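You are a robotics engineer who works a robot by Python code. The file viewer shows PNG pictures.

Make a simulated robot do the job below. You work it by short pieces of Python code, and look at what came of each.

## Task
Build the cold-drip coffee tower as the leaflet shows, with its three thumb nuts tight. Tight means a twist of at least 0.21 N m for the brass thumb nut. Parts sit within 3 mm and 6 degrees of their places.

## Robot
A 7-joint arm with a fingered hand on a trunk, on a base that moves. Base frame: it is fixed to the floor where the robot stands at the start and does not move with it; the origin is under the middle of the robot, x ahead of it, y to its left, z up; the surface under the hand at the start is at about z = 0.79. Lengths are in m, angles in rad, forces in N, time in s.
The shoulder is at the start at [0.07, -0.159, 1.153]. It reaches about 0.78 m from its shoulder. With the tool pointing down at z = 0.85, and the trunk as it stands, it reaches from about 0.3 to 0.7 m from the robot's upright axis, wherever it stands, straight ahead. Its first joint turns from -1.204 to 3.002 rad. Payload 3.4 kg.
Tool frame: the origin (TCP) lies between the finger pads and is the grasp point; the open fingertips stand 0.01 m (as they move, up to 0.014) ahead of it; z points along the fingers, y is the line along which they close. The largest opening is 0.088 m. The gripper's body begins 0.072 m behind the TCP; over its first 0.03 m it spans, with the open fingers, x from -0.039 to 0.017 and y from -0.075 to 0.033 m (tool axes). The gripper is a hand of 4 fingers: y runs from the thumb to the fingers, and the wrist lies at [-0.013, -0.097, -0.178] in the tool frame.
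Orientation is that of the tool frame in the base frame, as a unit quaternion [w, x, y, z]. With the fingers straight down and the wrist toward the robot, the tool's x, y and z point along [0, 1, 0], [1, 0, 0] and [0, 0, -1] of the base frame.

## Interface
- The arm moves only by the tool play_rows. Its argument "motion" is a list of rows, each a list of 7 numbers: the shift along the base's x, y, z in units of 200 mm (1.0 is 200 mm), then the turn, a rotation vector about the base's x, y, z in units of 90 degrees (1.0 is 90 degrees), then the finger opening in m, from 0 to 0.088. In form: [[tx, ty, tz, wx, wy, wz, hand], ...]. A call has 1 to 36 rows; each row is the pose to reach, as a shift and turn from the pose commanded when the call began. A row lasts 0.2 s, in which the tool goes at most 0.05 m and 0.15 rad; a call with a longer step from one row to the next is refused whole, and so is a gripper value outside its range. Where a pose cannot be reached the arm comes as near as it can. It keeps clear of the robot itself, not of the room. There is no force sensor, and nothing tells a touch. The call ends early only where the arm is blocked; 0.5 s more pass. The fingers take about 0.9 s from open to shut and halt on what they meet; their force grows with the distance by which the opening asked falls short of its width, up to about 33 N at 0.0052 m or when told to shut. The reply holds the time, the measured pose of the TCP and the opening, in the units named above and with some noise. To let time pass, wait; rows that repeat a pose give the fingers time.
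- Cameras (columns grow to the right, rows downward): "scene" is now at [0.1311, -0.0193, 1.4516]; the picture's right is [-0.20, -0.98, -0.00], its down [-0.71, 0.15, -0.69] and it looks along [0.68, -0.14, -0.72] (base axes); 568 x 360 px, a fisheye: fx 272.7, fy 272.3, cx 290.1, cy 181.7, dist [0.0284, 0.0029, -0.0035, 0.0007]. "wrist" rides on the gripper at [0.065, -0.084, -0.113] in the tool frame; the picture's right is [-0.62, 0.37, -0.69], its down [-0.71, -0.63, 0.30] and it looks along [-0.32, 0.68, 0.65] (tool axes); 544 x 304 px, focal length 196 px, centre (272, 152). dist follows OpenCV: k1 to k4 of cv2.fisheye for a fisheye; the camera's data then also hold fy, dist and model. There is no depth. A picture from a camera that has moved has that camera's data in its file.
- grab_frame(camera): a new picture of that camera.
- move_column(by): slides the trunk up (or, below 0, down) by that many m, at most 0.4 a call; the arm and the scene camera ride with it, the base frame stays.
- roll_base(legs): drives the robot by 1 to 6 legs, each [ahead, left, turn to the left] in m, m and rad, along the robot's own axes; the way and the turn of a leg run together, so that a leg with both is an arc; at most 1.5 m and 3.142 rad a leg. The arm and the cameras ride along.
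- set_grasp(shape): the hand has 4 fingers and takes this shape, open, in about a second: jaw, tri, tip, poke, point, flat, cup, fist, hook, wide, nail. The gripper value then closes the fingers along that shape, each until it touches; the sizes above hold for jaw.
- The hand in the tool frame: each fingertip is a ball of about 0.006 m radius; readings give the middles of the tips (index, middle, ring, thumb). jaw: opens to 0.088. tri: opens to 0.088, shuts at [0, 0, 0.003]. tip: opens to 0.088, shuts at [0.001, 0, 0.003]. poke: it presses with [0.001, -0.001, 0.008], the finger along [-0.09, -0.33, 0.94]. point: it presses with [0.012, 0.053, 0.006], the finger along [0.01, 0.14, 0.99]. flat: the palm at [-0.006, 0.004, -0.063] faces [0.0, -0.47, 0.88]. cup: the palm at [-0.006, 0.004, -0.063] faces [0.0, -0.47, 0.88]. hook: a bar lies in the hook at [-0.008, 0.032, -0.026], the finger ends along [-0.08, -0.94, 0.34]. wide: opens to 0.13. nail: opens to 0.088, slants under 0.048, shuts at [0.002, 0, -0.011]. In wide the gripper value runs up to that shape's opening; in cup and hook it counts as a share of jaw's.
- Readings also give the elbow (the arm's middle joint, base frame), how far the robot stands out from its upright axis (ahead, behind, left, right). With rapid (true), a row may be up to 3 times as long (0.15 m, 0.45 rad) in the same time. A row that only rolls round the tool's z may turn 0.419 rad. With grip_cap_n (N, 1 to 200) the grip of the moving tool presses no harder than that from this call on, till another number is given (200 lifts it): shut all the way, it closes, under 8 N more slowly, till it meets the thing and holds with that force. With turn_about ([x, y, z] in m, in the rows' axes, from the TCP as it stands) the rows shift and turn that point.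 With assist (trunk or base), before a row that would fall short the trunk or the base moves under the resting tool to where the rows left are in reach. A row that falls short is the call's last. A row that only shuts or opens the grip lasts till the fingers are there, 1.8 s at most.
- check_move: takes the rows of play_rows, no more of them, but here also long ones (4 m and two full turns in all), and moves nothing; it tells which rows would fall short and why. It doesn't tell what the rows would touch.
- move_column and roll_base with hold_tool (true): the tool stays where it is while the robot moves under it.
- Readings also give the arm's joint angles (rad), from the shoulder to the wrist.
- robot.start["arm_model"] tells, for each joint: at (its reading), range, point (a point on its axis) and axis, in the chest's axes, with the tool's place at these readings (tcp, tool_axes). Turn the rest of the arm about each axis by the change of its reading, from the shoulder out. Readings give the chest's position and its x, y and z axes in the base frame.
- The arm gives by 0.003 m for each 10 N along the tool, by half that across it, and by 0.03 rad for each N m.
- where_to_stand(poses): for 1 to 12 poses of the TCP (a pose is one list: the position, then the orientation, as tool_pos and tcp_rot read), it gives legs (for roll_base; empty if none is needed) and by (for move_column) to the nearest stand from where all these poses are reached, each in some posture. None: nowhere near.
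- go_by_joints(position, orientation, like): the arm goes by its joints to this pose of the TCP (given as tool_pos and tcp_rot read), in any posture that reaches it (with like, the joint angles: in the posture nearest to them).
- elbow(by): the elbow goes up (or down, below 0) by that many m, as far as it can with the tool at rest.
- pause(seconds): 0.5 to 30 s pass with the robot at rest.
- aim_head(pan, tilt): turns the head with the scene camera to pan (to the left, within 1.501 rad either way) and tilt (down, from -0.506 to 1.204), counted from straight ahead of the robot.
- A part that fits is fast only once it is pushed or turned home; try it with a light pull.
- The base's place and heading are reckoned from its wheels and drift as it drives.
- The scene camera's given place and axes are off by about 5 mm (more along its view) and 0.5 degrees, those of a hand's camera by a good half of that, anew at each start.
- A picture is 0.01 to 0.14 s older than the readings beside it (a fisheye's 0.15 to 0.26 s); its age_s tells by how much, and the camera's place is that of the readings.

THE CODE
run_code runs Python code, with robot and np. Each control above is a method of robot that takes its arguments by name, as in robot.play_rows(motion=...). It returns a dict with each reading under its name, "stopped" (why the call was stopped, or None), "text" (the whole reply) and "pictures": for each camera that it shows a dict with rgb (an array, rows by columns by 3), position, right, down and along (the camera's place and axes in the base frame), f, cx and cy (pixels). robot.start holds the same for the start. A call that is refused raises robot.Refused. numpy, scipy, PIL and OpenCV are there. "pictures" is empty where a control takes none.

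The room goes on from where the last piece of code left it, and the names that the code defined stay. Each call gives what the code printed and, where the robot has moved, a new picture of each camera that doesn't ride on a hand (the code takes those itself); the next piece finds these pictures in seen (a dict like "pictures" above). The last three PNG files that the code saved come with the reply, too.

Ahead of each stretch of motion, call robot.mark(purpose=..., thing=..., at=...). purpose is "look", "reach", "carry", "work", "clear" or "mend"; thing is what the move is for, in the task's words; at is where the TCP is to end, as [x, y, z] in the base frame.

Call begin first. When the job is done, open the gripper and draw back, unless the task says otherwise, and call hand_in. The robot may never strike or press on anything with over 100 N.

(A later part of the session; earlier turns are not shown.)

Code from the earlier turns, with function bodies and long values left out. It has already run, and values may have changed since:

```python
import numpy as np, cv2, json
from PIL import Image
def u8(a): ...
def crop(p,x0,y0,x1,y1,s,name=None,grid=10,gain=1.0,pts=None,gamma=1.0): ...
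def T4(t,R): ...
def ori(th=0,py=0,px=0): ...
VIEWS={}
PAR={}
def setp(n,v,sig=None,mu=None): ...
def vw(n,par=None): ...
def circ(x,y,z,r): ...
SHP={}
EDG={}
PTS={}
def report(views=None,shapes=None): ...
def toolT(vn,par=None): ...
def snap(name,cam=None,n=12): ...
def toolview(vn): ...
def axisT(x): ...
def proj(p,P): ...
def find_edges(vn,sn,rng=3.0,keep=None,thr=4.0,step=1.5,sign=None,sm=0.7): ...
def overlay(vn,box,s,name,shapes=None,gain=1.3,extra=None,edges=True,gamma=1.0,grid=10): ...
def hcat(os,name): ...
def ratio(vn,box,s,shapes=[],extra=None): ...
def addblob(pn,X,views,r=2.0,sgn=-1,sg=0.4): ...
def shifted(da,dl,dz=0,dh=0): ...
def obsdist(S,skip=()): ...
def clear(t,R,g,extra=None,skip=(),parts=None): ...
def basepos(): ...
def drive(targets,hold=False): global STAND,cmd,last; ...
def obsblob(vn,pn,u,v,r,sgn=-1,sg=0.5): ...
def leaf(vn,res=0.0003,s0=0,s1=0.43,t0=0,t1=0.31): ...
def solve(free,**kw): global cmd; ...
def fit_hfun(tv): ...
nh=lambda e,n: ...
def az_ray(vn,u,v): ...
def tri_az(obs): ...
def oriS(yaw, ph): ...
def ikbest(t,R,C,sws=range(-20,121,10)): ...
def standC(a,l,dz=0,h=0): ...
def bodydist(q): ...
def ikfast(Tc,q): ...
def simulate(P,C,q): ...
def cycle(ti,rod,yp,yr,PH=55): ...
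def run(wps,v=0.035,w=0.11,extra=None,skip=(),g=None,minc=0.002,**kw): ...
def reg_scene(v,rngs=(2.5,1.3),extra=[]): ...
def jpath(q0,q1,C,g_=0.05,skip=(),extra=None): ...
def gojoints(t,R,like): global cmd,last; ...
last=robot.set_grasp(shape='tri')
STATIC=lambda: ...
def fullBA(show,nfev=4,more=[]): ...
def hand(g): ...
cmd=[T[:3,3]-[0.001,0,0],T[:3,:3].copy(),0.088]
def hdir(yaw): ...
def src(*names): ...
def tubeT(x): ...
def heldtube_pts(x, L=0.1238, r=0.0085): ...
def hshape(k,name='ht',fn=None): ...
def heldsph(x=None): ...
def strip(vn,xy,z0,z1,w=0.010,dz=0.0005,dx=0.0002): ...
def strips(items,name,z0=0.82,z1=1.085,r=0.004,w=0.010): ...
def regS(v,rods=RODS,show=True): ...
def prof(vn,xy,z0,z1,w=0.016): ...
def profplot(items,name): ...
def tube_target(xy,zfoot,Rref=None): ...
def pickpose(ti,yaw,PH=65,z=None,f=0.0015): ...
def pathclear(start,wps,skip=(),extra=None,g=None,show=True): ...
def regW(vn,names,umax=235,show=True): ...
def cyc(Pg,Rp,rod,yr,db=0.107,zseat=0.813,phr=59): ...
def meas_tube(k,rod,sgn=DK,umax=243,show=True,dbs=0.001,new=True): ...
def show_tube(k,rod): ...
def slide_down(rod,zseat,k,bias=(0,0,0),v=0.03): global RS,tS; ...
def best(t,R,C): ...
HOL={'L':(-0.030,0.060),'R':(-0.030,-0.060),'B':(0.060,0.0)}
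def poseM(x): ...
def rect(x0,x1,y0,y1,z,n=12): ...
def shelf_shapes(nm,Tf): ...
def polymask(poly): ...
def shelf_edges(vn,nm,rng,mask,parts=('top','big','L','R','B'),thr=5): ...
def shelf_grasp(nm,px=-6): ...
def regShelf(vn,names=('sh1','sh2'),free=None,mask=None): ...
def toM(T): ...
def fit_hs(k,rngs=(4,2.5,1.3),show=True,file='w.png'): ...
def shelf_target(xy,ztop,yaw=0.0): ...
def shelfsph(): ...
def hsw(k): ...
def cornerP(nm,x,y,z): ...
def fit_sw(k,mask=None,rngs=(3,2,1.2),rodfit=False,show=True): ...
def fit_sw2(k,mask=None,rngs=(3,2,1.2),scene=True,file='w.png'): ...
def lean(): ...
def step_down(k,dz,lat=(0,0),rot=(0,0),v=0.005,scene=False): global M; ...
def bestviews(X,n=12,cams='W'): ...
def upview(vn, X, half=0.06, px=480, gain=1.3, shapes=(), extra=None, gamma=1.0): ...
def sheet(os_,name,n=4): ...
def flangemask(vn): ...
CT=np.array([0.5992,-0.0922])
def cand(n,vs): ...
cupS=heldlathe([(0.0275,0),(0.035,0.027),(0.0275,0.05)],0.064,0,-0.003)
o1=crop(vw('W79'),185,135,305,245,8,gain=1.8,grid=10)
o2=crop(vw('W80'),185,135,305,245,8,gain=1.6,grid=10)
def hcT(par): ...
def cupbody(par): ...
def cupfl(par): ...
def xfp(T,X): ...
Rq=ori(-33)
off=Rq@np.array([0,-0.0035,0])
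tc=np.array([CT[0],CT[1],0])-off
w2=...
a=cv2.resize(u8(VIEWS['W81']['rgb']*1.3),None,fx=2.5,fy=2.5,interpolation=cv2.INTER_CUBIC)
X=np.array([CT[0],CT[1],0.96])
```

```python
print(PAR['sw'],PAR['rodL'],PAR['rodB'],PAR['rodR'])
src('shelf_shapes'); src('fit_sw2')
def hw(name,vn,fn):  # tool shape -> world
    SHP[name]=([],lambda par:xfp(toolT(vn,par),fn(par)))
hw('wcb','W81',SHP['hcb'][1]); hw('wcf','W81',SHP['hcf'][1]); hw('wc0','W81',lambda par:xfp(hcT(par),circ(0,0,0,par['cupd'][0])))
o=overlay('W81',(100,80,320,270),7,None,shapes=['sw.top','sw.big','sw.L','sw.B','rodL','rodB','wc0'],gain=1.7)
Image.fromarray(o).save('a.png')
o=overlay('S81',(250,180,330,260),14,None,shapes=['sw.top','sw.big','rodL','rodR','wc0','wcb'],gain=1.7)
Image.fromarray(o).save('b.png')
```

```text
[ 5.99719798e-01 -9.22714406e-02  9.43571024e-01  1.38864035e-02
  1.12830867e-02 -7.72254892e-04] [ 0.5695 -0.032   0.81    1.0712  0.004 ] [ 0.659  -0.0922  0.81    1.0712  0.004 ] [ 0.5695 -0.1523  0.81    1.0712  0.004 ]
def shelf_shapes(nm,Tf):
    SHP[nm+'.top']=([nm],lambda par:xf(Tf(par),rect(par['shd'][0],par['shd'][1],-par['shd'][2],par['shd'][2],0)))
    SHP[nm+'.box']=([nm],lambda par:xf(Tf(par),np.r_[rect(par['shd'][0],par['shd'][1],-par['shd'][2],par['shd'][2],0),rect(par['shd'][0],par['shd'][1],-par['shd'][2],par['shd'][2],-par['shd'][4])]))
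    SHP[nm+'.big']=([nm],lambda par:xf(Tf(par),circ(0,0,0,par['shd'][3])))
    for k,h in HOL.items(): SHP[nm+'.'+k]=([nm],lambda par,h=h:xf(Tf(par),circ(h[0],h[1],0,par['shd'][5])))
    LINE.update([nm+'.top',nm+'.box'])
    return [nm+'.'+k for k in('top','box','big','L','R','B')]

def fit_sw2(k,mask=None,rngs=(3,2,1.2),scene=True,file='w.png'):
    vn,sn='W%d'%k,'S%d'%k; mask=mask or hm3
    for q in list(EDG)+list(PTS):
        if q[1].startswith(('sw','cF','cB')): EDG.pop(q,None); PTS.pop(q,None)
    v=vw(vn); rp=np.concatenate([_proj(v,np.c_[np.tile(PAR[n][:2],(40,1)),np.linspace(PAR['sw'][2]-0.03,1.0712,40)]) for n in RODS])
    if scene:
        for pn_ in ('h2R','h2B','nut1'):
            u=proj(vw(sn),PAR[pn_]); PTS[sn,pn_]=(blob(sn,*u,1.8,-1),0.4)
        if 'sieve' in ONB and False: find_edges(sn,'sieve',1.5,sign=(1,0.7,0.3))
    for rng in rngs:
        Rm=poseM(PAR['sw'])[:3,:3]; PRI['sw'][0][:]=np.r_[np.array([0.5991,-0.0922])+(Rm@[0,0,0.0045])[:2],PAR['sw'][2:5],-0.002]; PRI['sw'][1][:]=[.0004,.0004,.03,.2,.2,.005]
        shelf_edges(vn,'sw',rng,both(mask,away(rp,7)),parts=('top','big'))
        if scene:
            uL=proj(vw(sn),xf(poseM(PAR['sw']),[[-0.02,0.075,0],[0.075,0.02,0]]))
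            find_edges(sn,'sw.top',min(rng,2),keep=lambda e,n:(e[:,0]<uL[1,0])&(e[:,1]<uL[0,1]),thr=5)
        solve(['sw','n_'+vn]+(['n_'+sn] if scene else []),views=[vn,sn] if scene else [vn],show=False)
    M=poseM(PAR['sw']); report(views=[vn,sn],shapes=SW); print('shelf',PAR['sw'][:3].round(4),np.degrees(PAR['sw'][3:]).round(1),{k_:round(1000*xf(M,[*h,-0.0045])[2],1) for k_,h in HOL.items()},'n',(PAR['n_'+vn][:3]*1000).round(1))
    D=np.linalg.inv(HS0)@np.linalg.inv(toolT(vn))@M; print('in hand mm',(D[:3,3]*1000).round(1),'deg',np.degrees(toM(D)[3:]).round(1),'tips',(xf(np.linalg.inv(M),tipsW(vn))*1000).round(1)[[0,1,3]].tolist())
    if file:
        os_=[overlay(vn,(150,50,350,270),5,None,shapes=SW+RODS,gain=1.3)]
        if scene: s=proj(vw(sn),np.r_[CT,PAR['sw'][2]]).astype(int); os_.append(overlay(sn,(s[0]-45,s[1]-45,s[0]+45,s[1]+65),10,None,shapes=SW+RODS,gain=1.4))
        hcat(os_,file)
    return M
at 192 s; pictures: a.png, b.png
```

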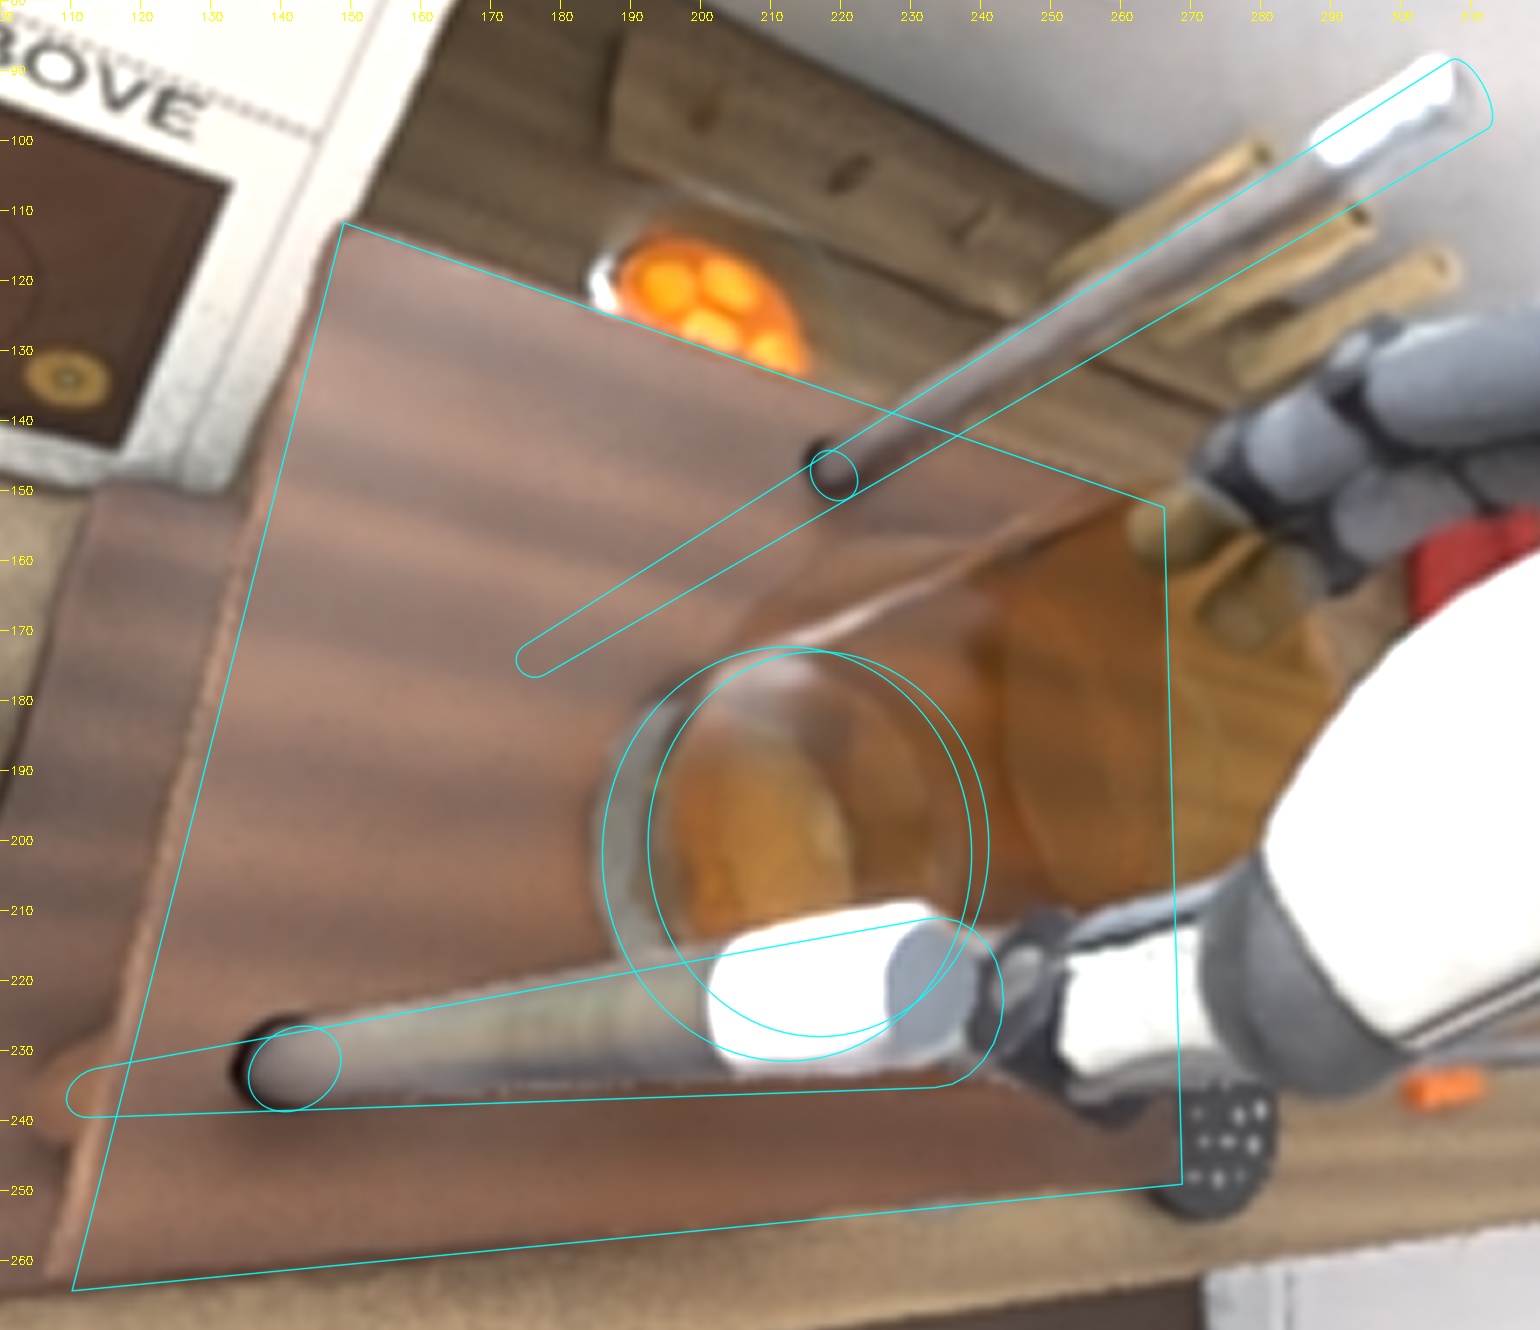

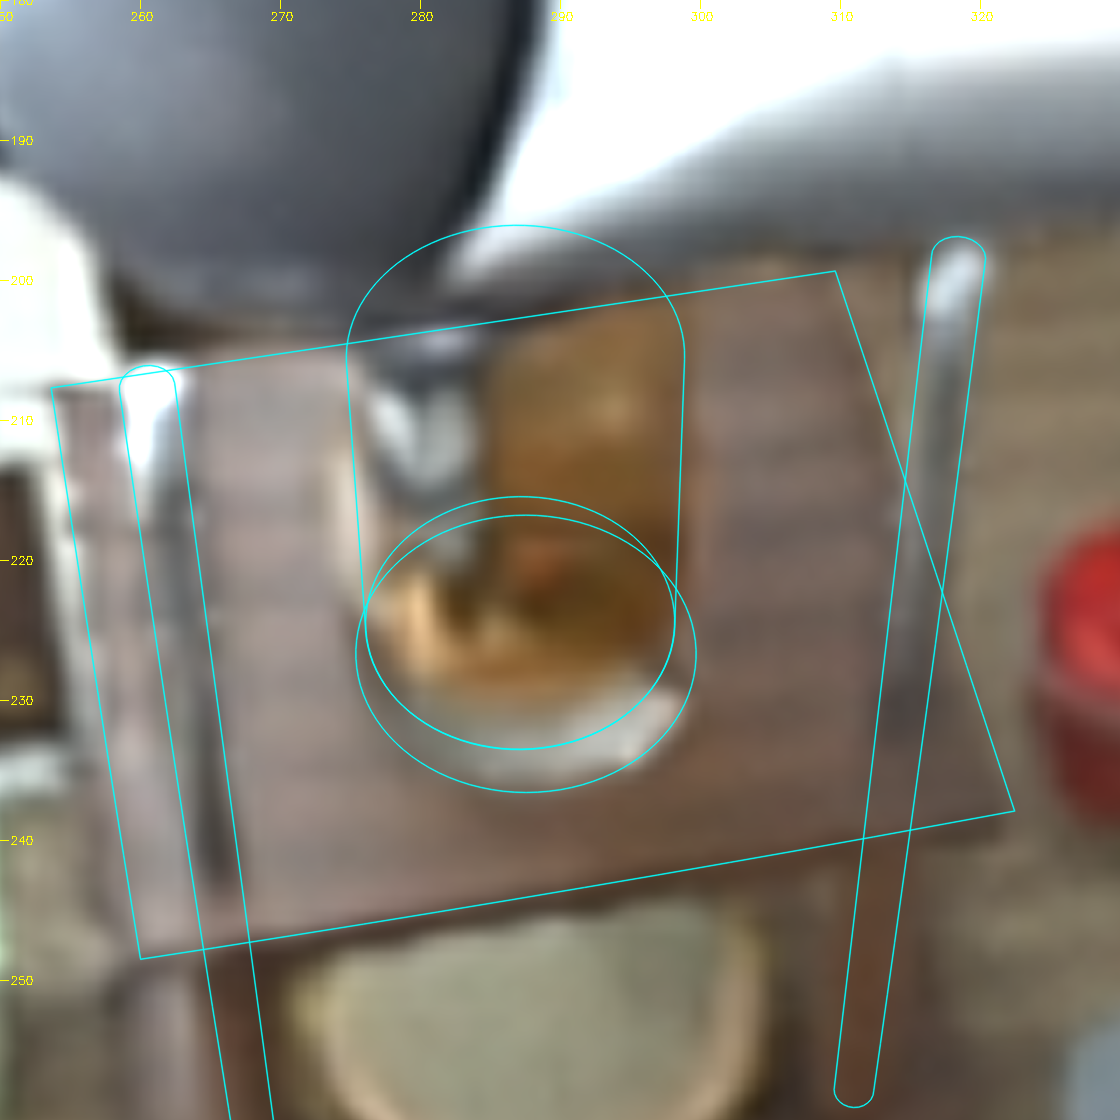

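```python
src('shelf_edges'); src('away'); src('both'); print(PAR['shd'],HOL)
setp('sw',[0.5992,-0.0922,0.943,0,0,-0.001],[.0004,.0004,.0005,.002,.002,.004])
for q in list(EDG)+list(PTS):
    if q[1].startswith(('sw','cF','cB')): EDG.pop(q,None); PTS.pop(q,None)
setp('n_W81',[0]*6,[.002]*3+[.003]*3)
vn='W81'
for rng in (3.5,2,1.2):
    v=vw(vn)
    def zlim(rod,z0,z1):
        a,b=proj(v,np.r_[PAR[rod][:2],z0]),proj(v,np.r_[PAR[rod][:2],z1]); d=(b-a)/np.linalg.norm(b-a)**2
        return lambda e,n:((e-a)@d>0)&((e-a)@d<1)
    find_edges(vn,'rodL',rng,keep=zlim('rodL',0.95,1.02),thr=3)
    find_edges(vn,'rodB',rng,keep=zlim('rodB',0.96,1.0),thr=3)
    find_edges(vn,'sw.top',rng,keep=lambda e,n:((e[:,0]<212)&(e[:,1]<140)&(e[:,0]>152))|((e[:,1]>245)&(e[:,0]>120)&(e[:,0]<255)),thr=4)
    find_edges(vn,'sw.big',rng,keep=lambda e,n:(e[:,0]<195)&(e[:,1]<214),thr=3)
    find_edges(vn,'sw.L',rng,keep=lambda e,n:(e[:,0]<141),thr=6,sign=(1,1,1))
    find_edges(vn,'sw.B',rng,keep=lambda e,n:(e[:,0]<219),thr=6,sign=(1,1,1))
    solve(['n_'+vn],views=[vn],show=False)
report(views=[vn]); print((PAR['n_'+vn]*1000).round(1),(toolT(vn)[:3,3]-cmd[0])*1000)
o=overlay('W81',(100,80,320,270),7,'a.png',shapes=['sw.top','sw.big','sw.L','sw.B','rodL','rodB','wc0'],gain=1.7)
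```

```text
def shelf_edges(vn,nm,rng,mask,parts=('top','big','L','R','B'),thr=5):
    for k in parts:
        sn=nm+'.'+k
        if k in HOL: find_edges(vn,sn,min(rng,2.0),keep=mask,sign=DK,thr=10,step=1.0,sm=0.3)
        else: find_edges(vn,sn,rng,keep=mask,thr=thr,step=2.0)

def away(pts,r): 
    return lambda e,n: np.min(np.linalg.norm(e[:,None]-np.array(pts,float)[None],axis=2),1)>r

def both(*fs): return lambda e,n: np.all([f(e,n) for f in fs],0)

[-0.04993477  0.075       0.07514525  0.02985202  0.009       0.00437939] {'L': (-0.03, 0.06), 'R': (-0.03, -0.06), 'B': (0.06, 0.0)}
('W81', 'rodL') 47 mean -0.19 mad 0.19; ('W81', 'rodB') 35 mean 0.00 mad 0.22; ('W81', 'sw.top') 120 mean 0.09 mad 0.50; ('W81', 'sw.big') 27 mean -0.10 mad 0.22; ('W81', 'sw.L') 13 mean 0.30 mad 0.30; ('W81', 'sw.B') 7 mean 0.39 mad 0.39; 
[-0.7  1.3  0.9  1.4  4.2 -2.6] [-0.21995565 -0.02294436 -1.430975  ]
at 192 s; pictures: a.png
```

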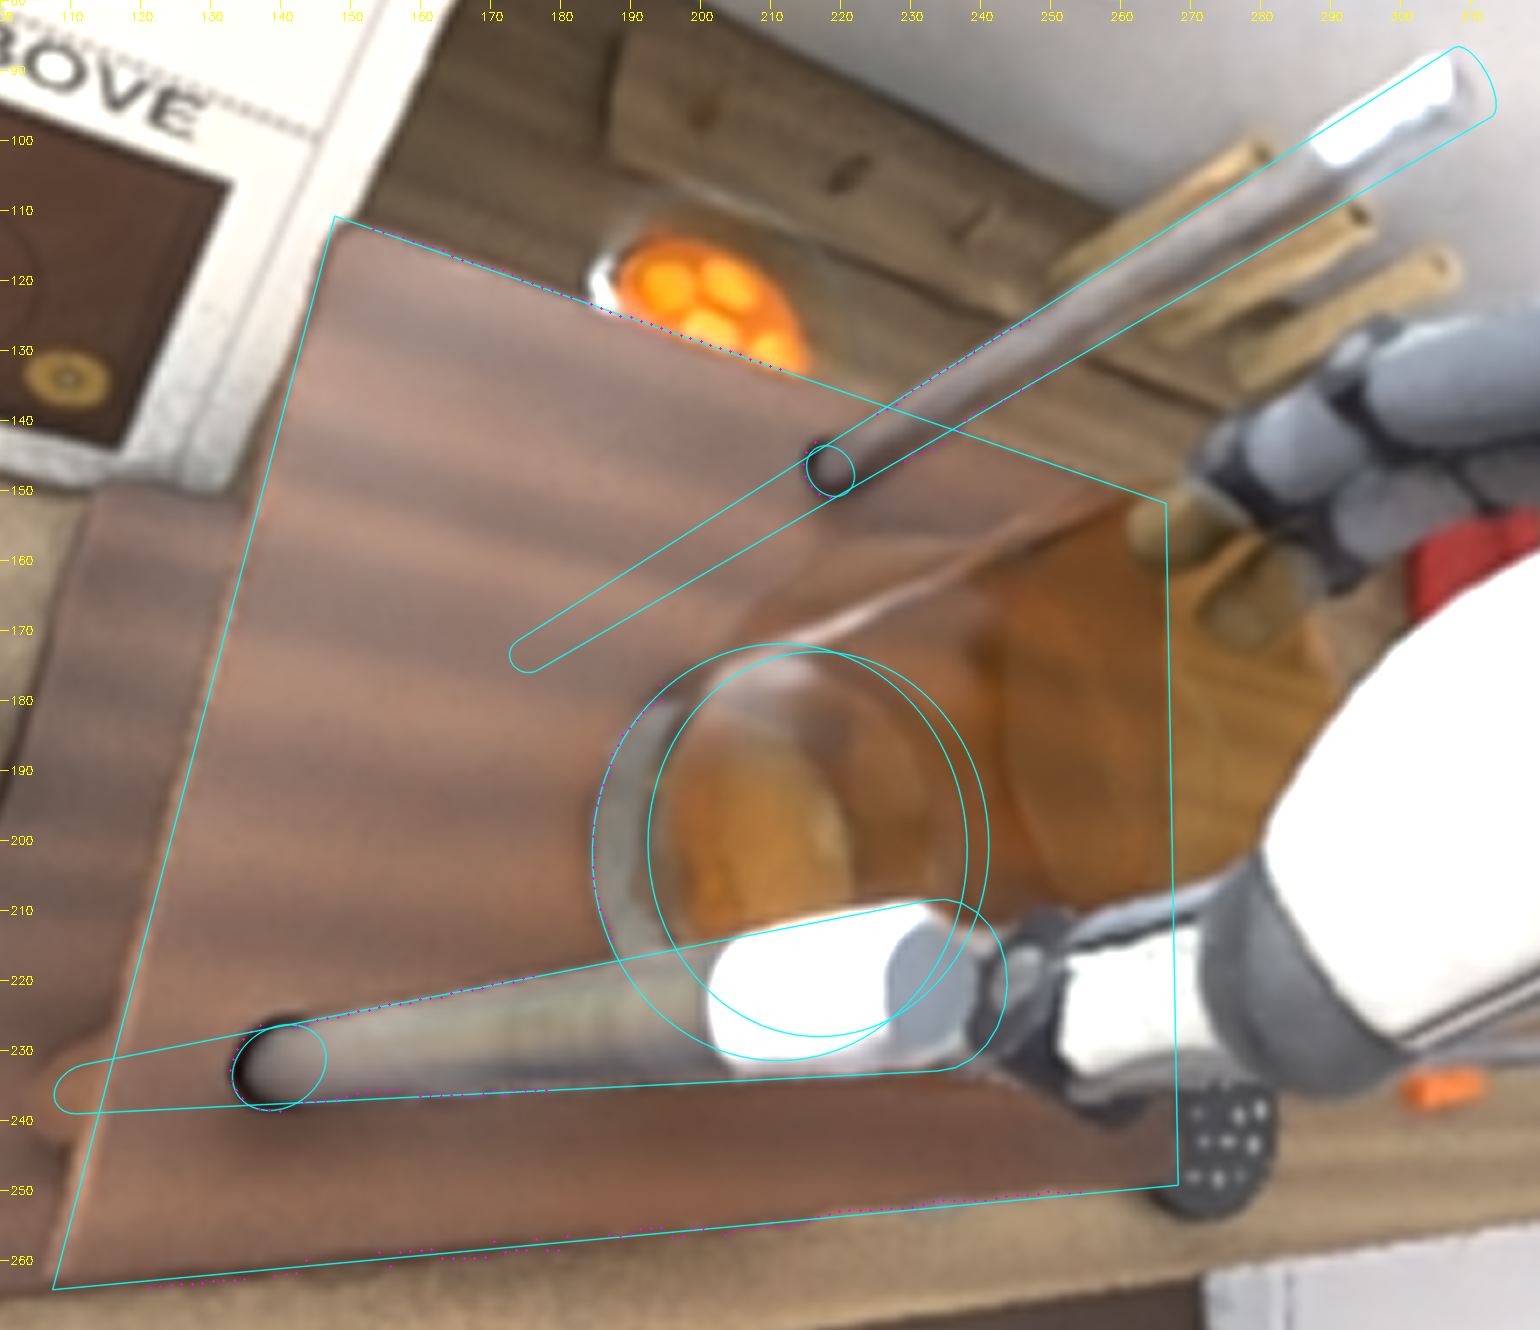

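```python
bv=bestviews([0.7511,-0.366,0.82],10); print(bv)
vs=[b[1] for b in bv if b[1] not in('W79','W80','W81')][:4]
sheet([upview(v,[0.7511,-0.366,0.825],0.055,480,gain=1.8,shapes=['cupb','cupf']) for v in vs]+[upview(v,[0.7511,-0.366,0.825],0.055,480,gain=1.8) for v in vs],'a.png',4)
```

```text
[(0.94, 'W79', -67, 54), (1.08, 'W78', -66, 58), (1.1, 'W6', -36, 26), (1.11, 'W5', -36, 29), (1.12, 'W8', -35, 24), (1.12, 'W9', -35, 25), (1.15, 'W10', -34, 28), (1.18, 'W7', -35, 33), (1.37, 'W4', -33, 42), (1.46, 'W14', -59, 41)]
at 192 s; pictures: a.png
```

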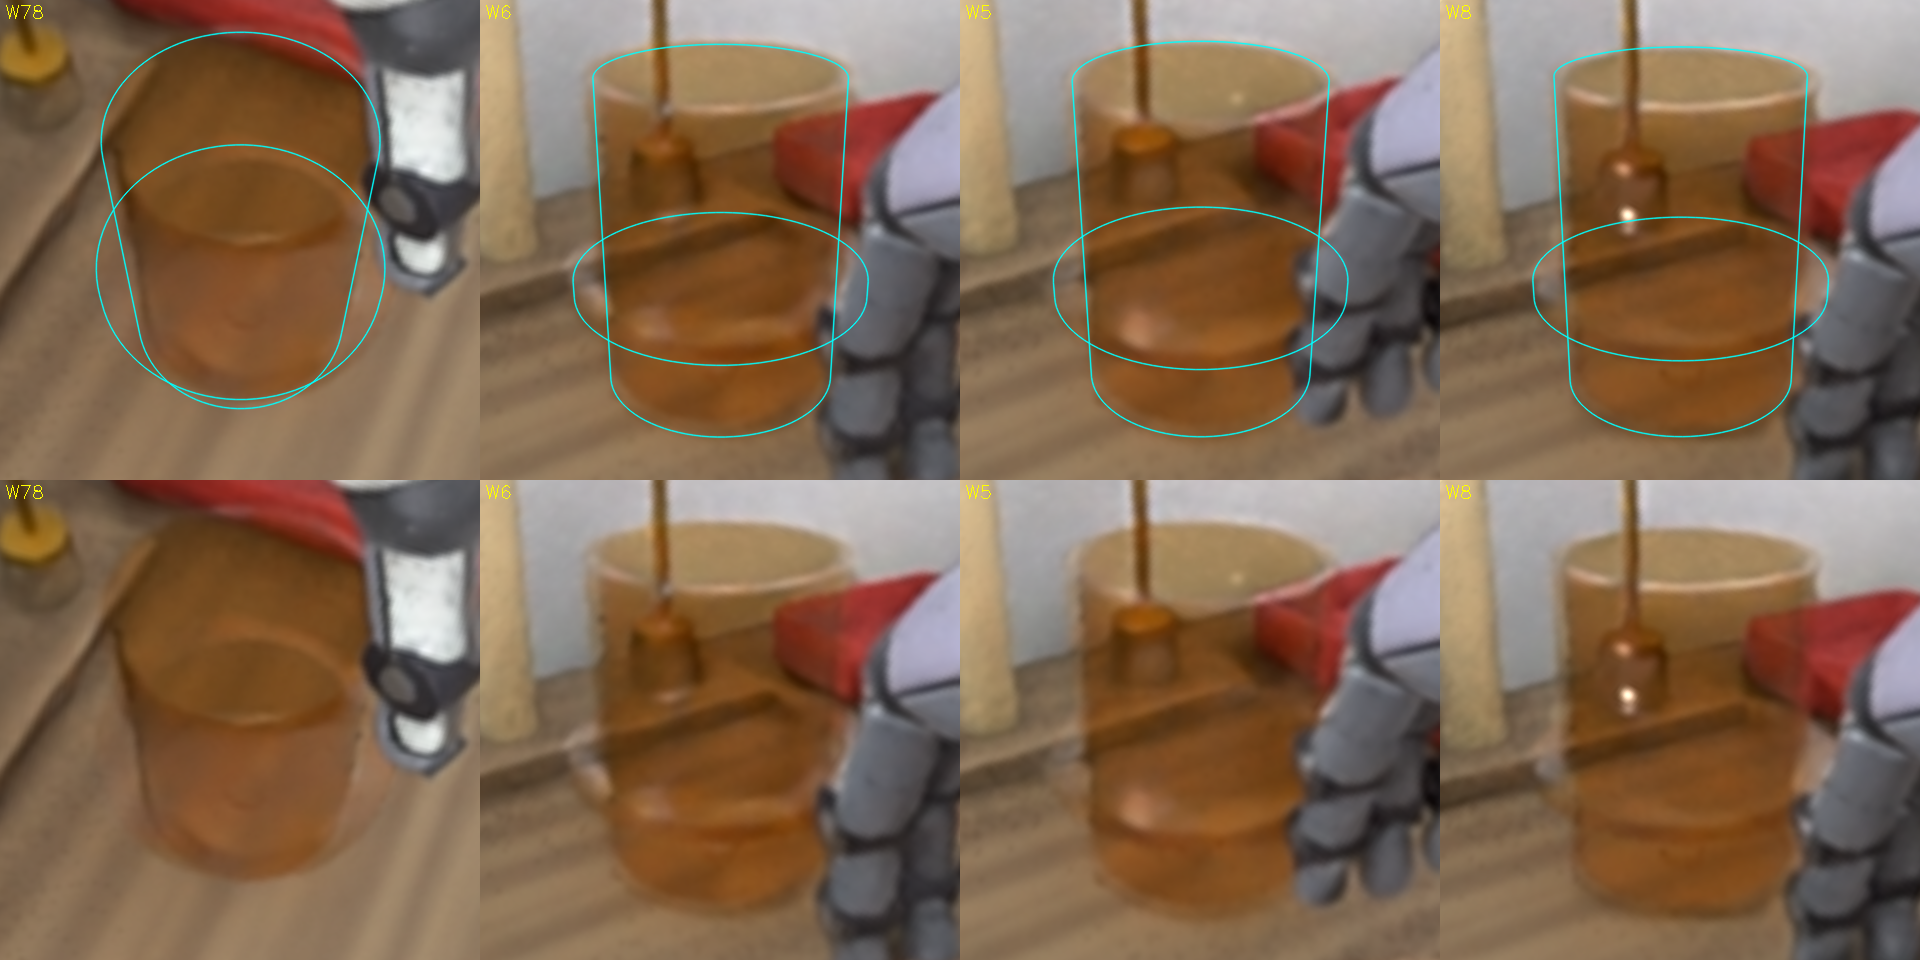

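```python
tc=np.array([CT[0],CT[1],0])-Rq@np.array([0,-0.0025,0])
run([(tc+[0,0,1.009],Rq,0.0),(tc+[0,0,0.984],Rq,0.0)],v=0.009,extra=cupS,g=0.052,skip=('shelfA',))
snap('W82'); snap('S82'); toolview('W82')
print(last['fingertips'])
hcat([overlay(v,(175,125,315,255),7,None,shapes=['hcb','hcf'],gain=1.7) for v in('T81','T82')],'a.png')
X=np.array([CT[0],CT[1],0.95])
sheet([upview('W82',X,0.08,800),upview('S82',X,0.08,800)],'b.png',2)
```

```text
[('held/car', 13.0), ('fing/rodB', 14.0), ('palm/rodL', 18.3), ('held/spB', 19.3), ('wrist/rodL', 20.4), ('held/rodB', 21.0)] | margin [1.05 1.01 1.45 0.59 1.73 0.57 1.79] | q [ 1.87  0.6   1.08  1.91  1.07  1.41 -1.16] sw 68 | 
t 193.4 pos [ 0.6006 -0.0933  0.9855] err mm [-0.7  0.2  1.5] mrad [-1.  4. -4.] open 0.0506 stopped None
  actual [ 0.6008 -0.0941  0.9849] dev mm [-0.5 -0.6  0.9] mrad [ 0.2  2.8 -4.1]
[[0.0078, 0.0274, 0.0028], [-0.0068, 0.0287, 0.0019], [-0.0212, -0.0034, -0.0551], [0.0, -0.0353, 0.003]]
at 193 s; pictures: scene, a.png, b.png
```

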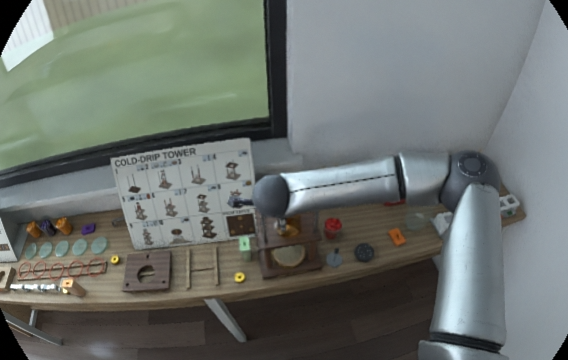

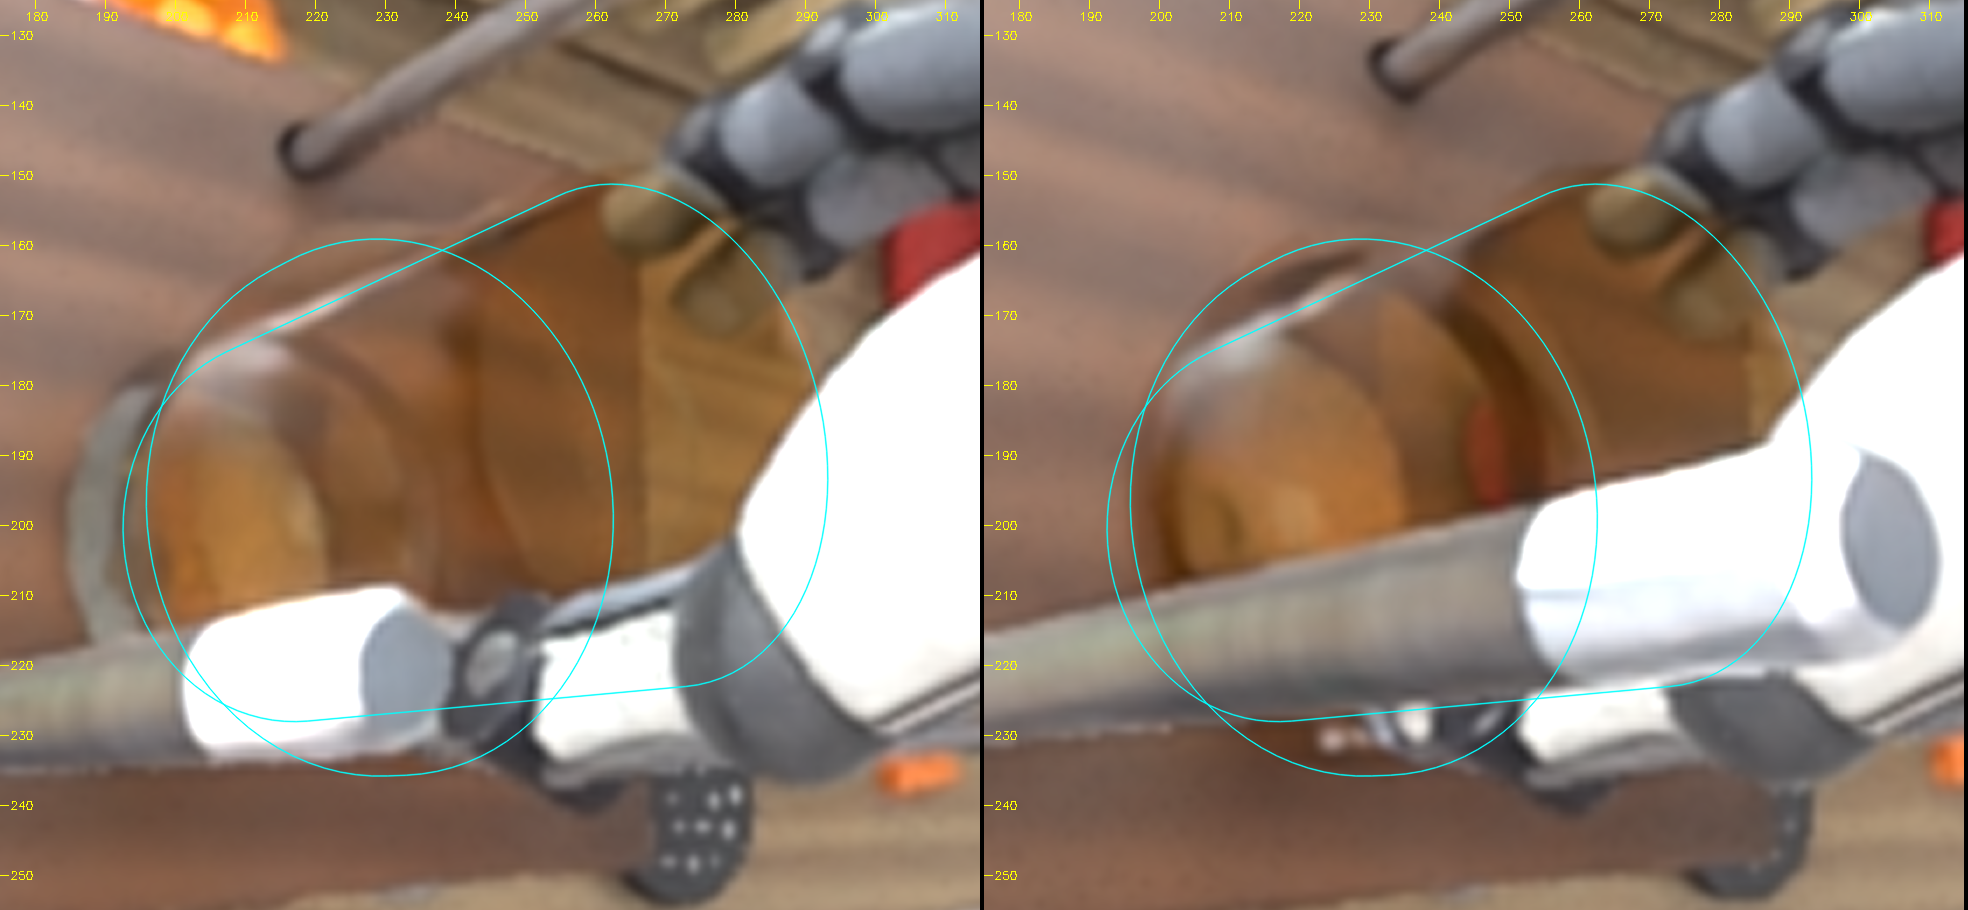

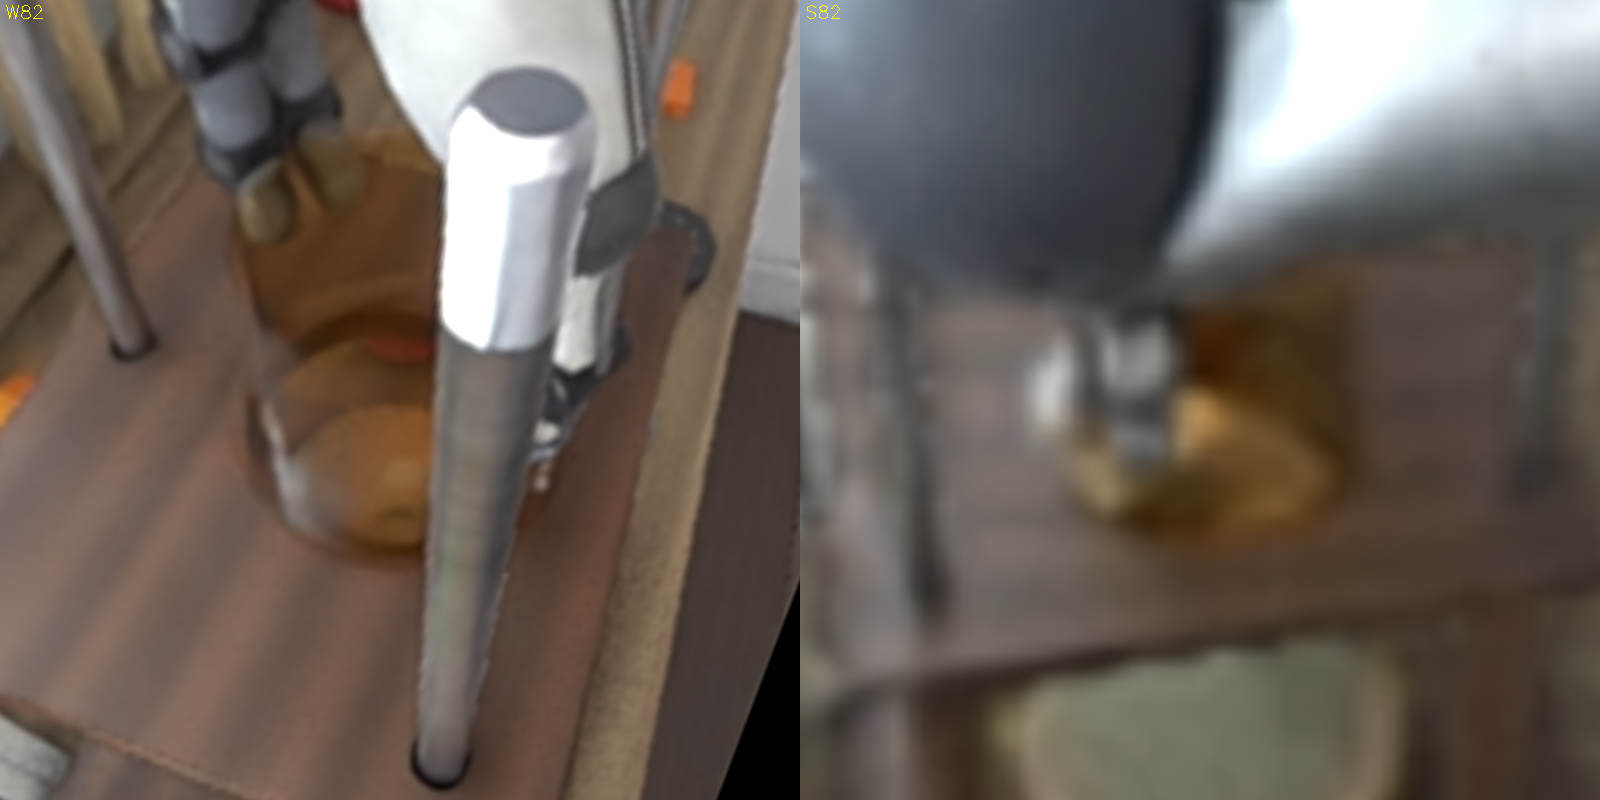

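```python
X=[0.5586,-0.219,0.82]
bv=bestviews(X,14); print(bv)
vs=[b[1] for b in bv][:8]
sheet([upview(v,X,0.045,480,gain=1.7) for v in vs],'a.png',4)
print(PAR['tdisc'],PAR['sieve'])
X=[0.5566,-0.3115,0.797]
bv=bestviews(X,14); print(bv)
vs=[b[1] for b in bv][:8]
sheet([upview(v,X,0.045,480,gain=2.2) for v in vs],'b.png',4)
import glob; print(sorted(glob.glob('*.png')))
```

```text
[(0.68, 'W57', 54, 44), (1.31, 'W12', -86, 29), (1.35, 'W13', -85, 32), (1.45, 'W17', -85, 40), (1.47, 'W19', -84, 40), (1.47, 'W3', 64, 75), (1.5, 'W16', -84, 42), (1.53, 'W27', -87, 42), (1.53, 'W28', -87, 41), (1.56, 'W18', -68, 44), (1.57, 'W26', -87, 43), (1.72, 'W75', -64, 46), (1.75, 'W73', -64, 47), (1.75, 'W76', -64, 47)]
[ 0.55904824 -0.21867704  0.789       0.79398021  0.02356362] [ 0.55663574 -0.31149399  0.79304592  0.80338877  0.02935716]
[(1.55, 'W3', -38, 83), (1.78, 'W12', -88, 25), (1.82, 'W13', -87, 27), (1.83, 'W11', -69, 28), (1.89, 'W17', -87, 34), (1.91, 'W19', -86, 33), (1.94, 'W16', -86, 35), (1.97, 'W28', -88, 35), (1.98, 'W18', -75, 37), (1.98, 'W27', -88, 35), (2.01, 'W26', -88, 36), (2.08, 'W29', -76, 38), (2.12, 'W1', 36, 71), (2.12, 'W2', 36, 71)]
['a.png', 'b.png', 'c.png', 'c2.png', 'c3.png', 'h.png', 'l1.png', 'l2.png', 'o.png', 'o2.png', 'o3.png', 'p.png', 'r_rodB.png', 'r_rodL.png', 'r_rodR.png', 's.png', 's2.png', 'w.png', 'w2.png', 'w3.png']
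at 193 s; pictures: a.png, b.png
```

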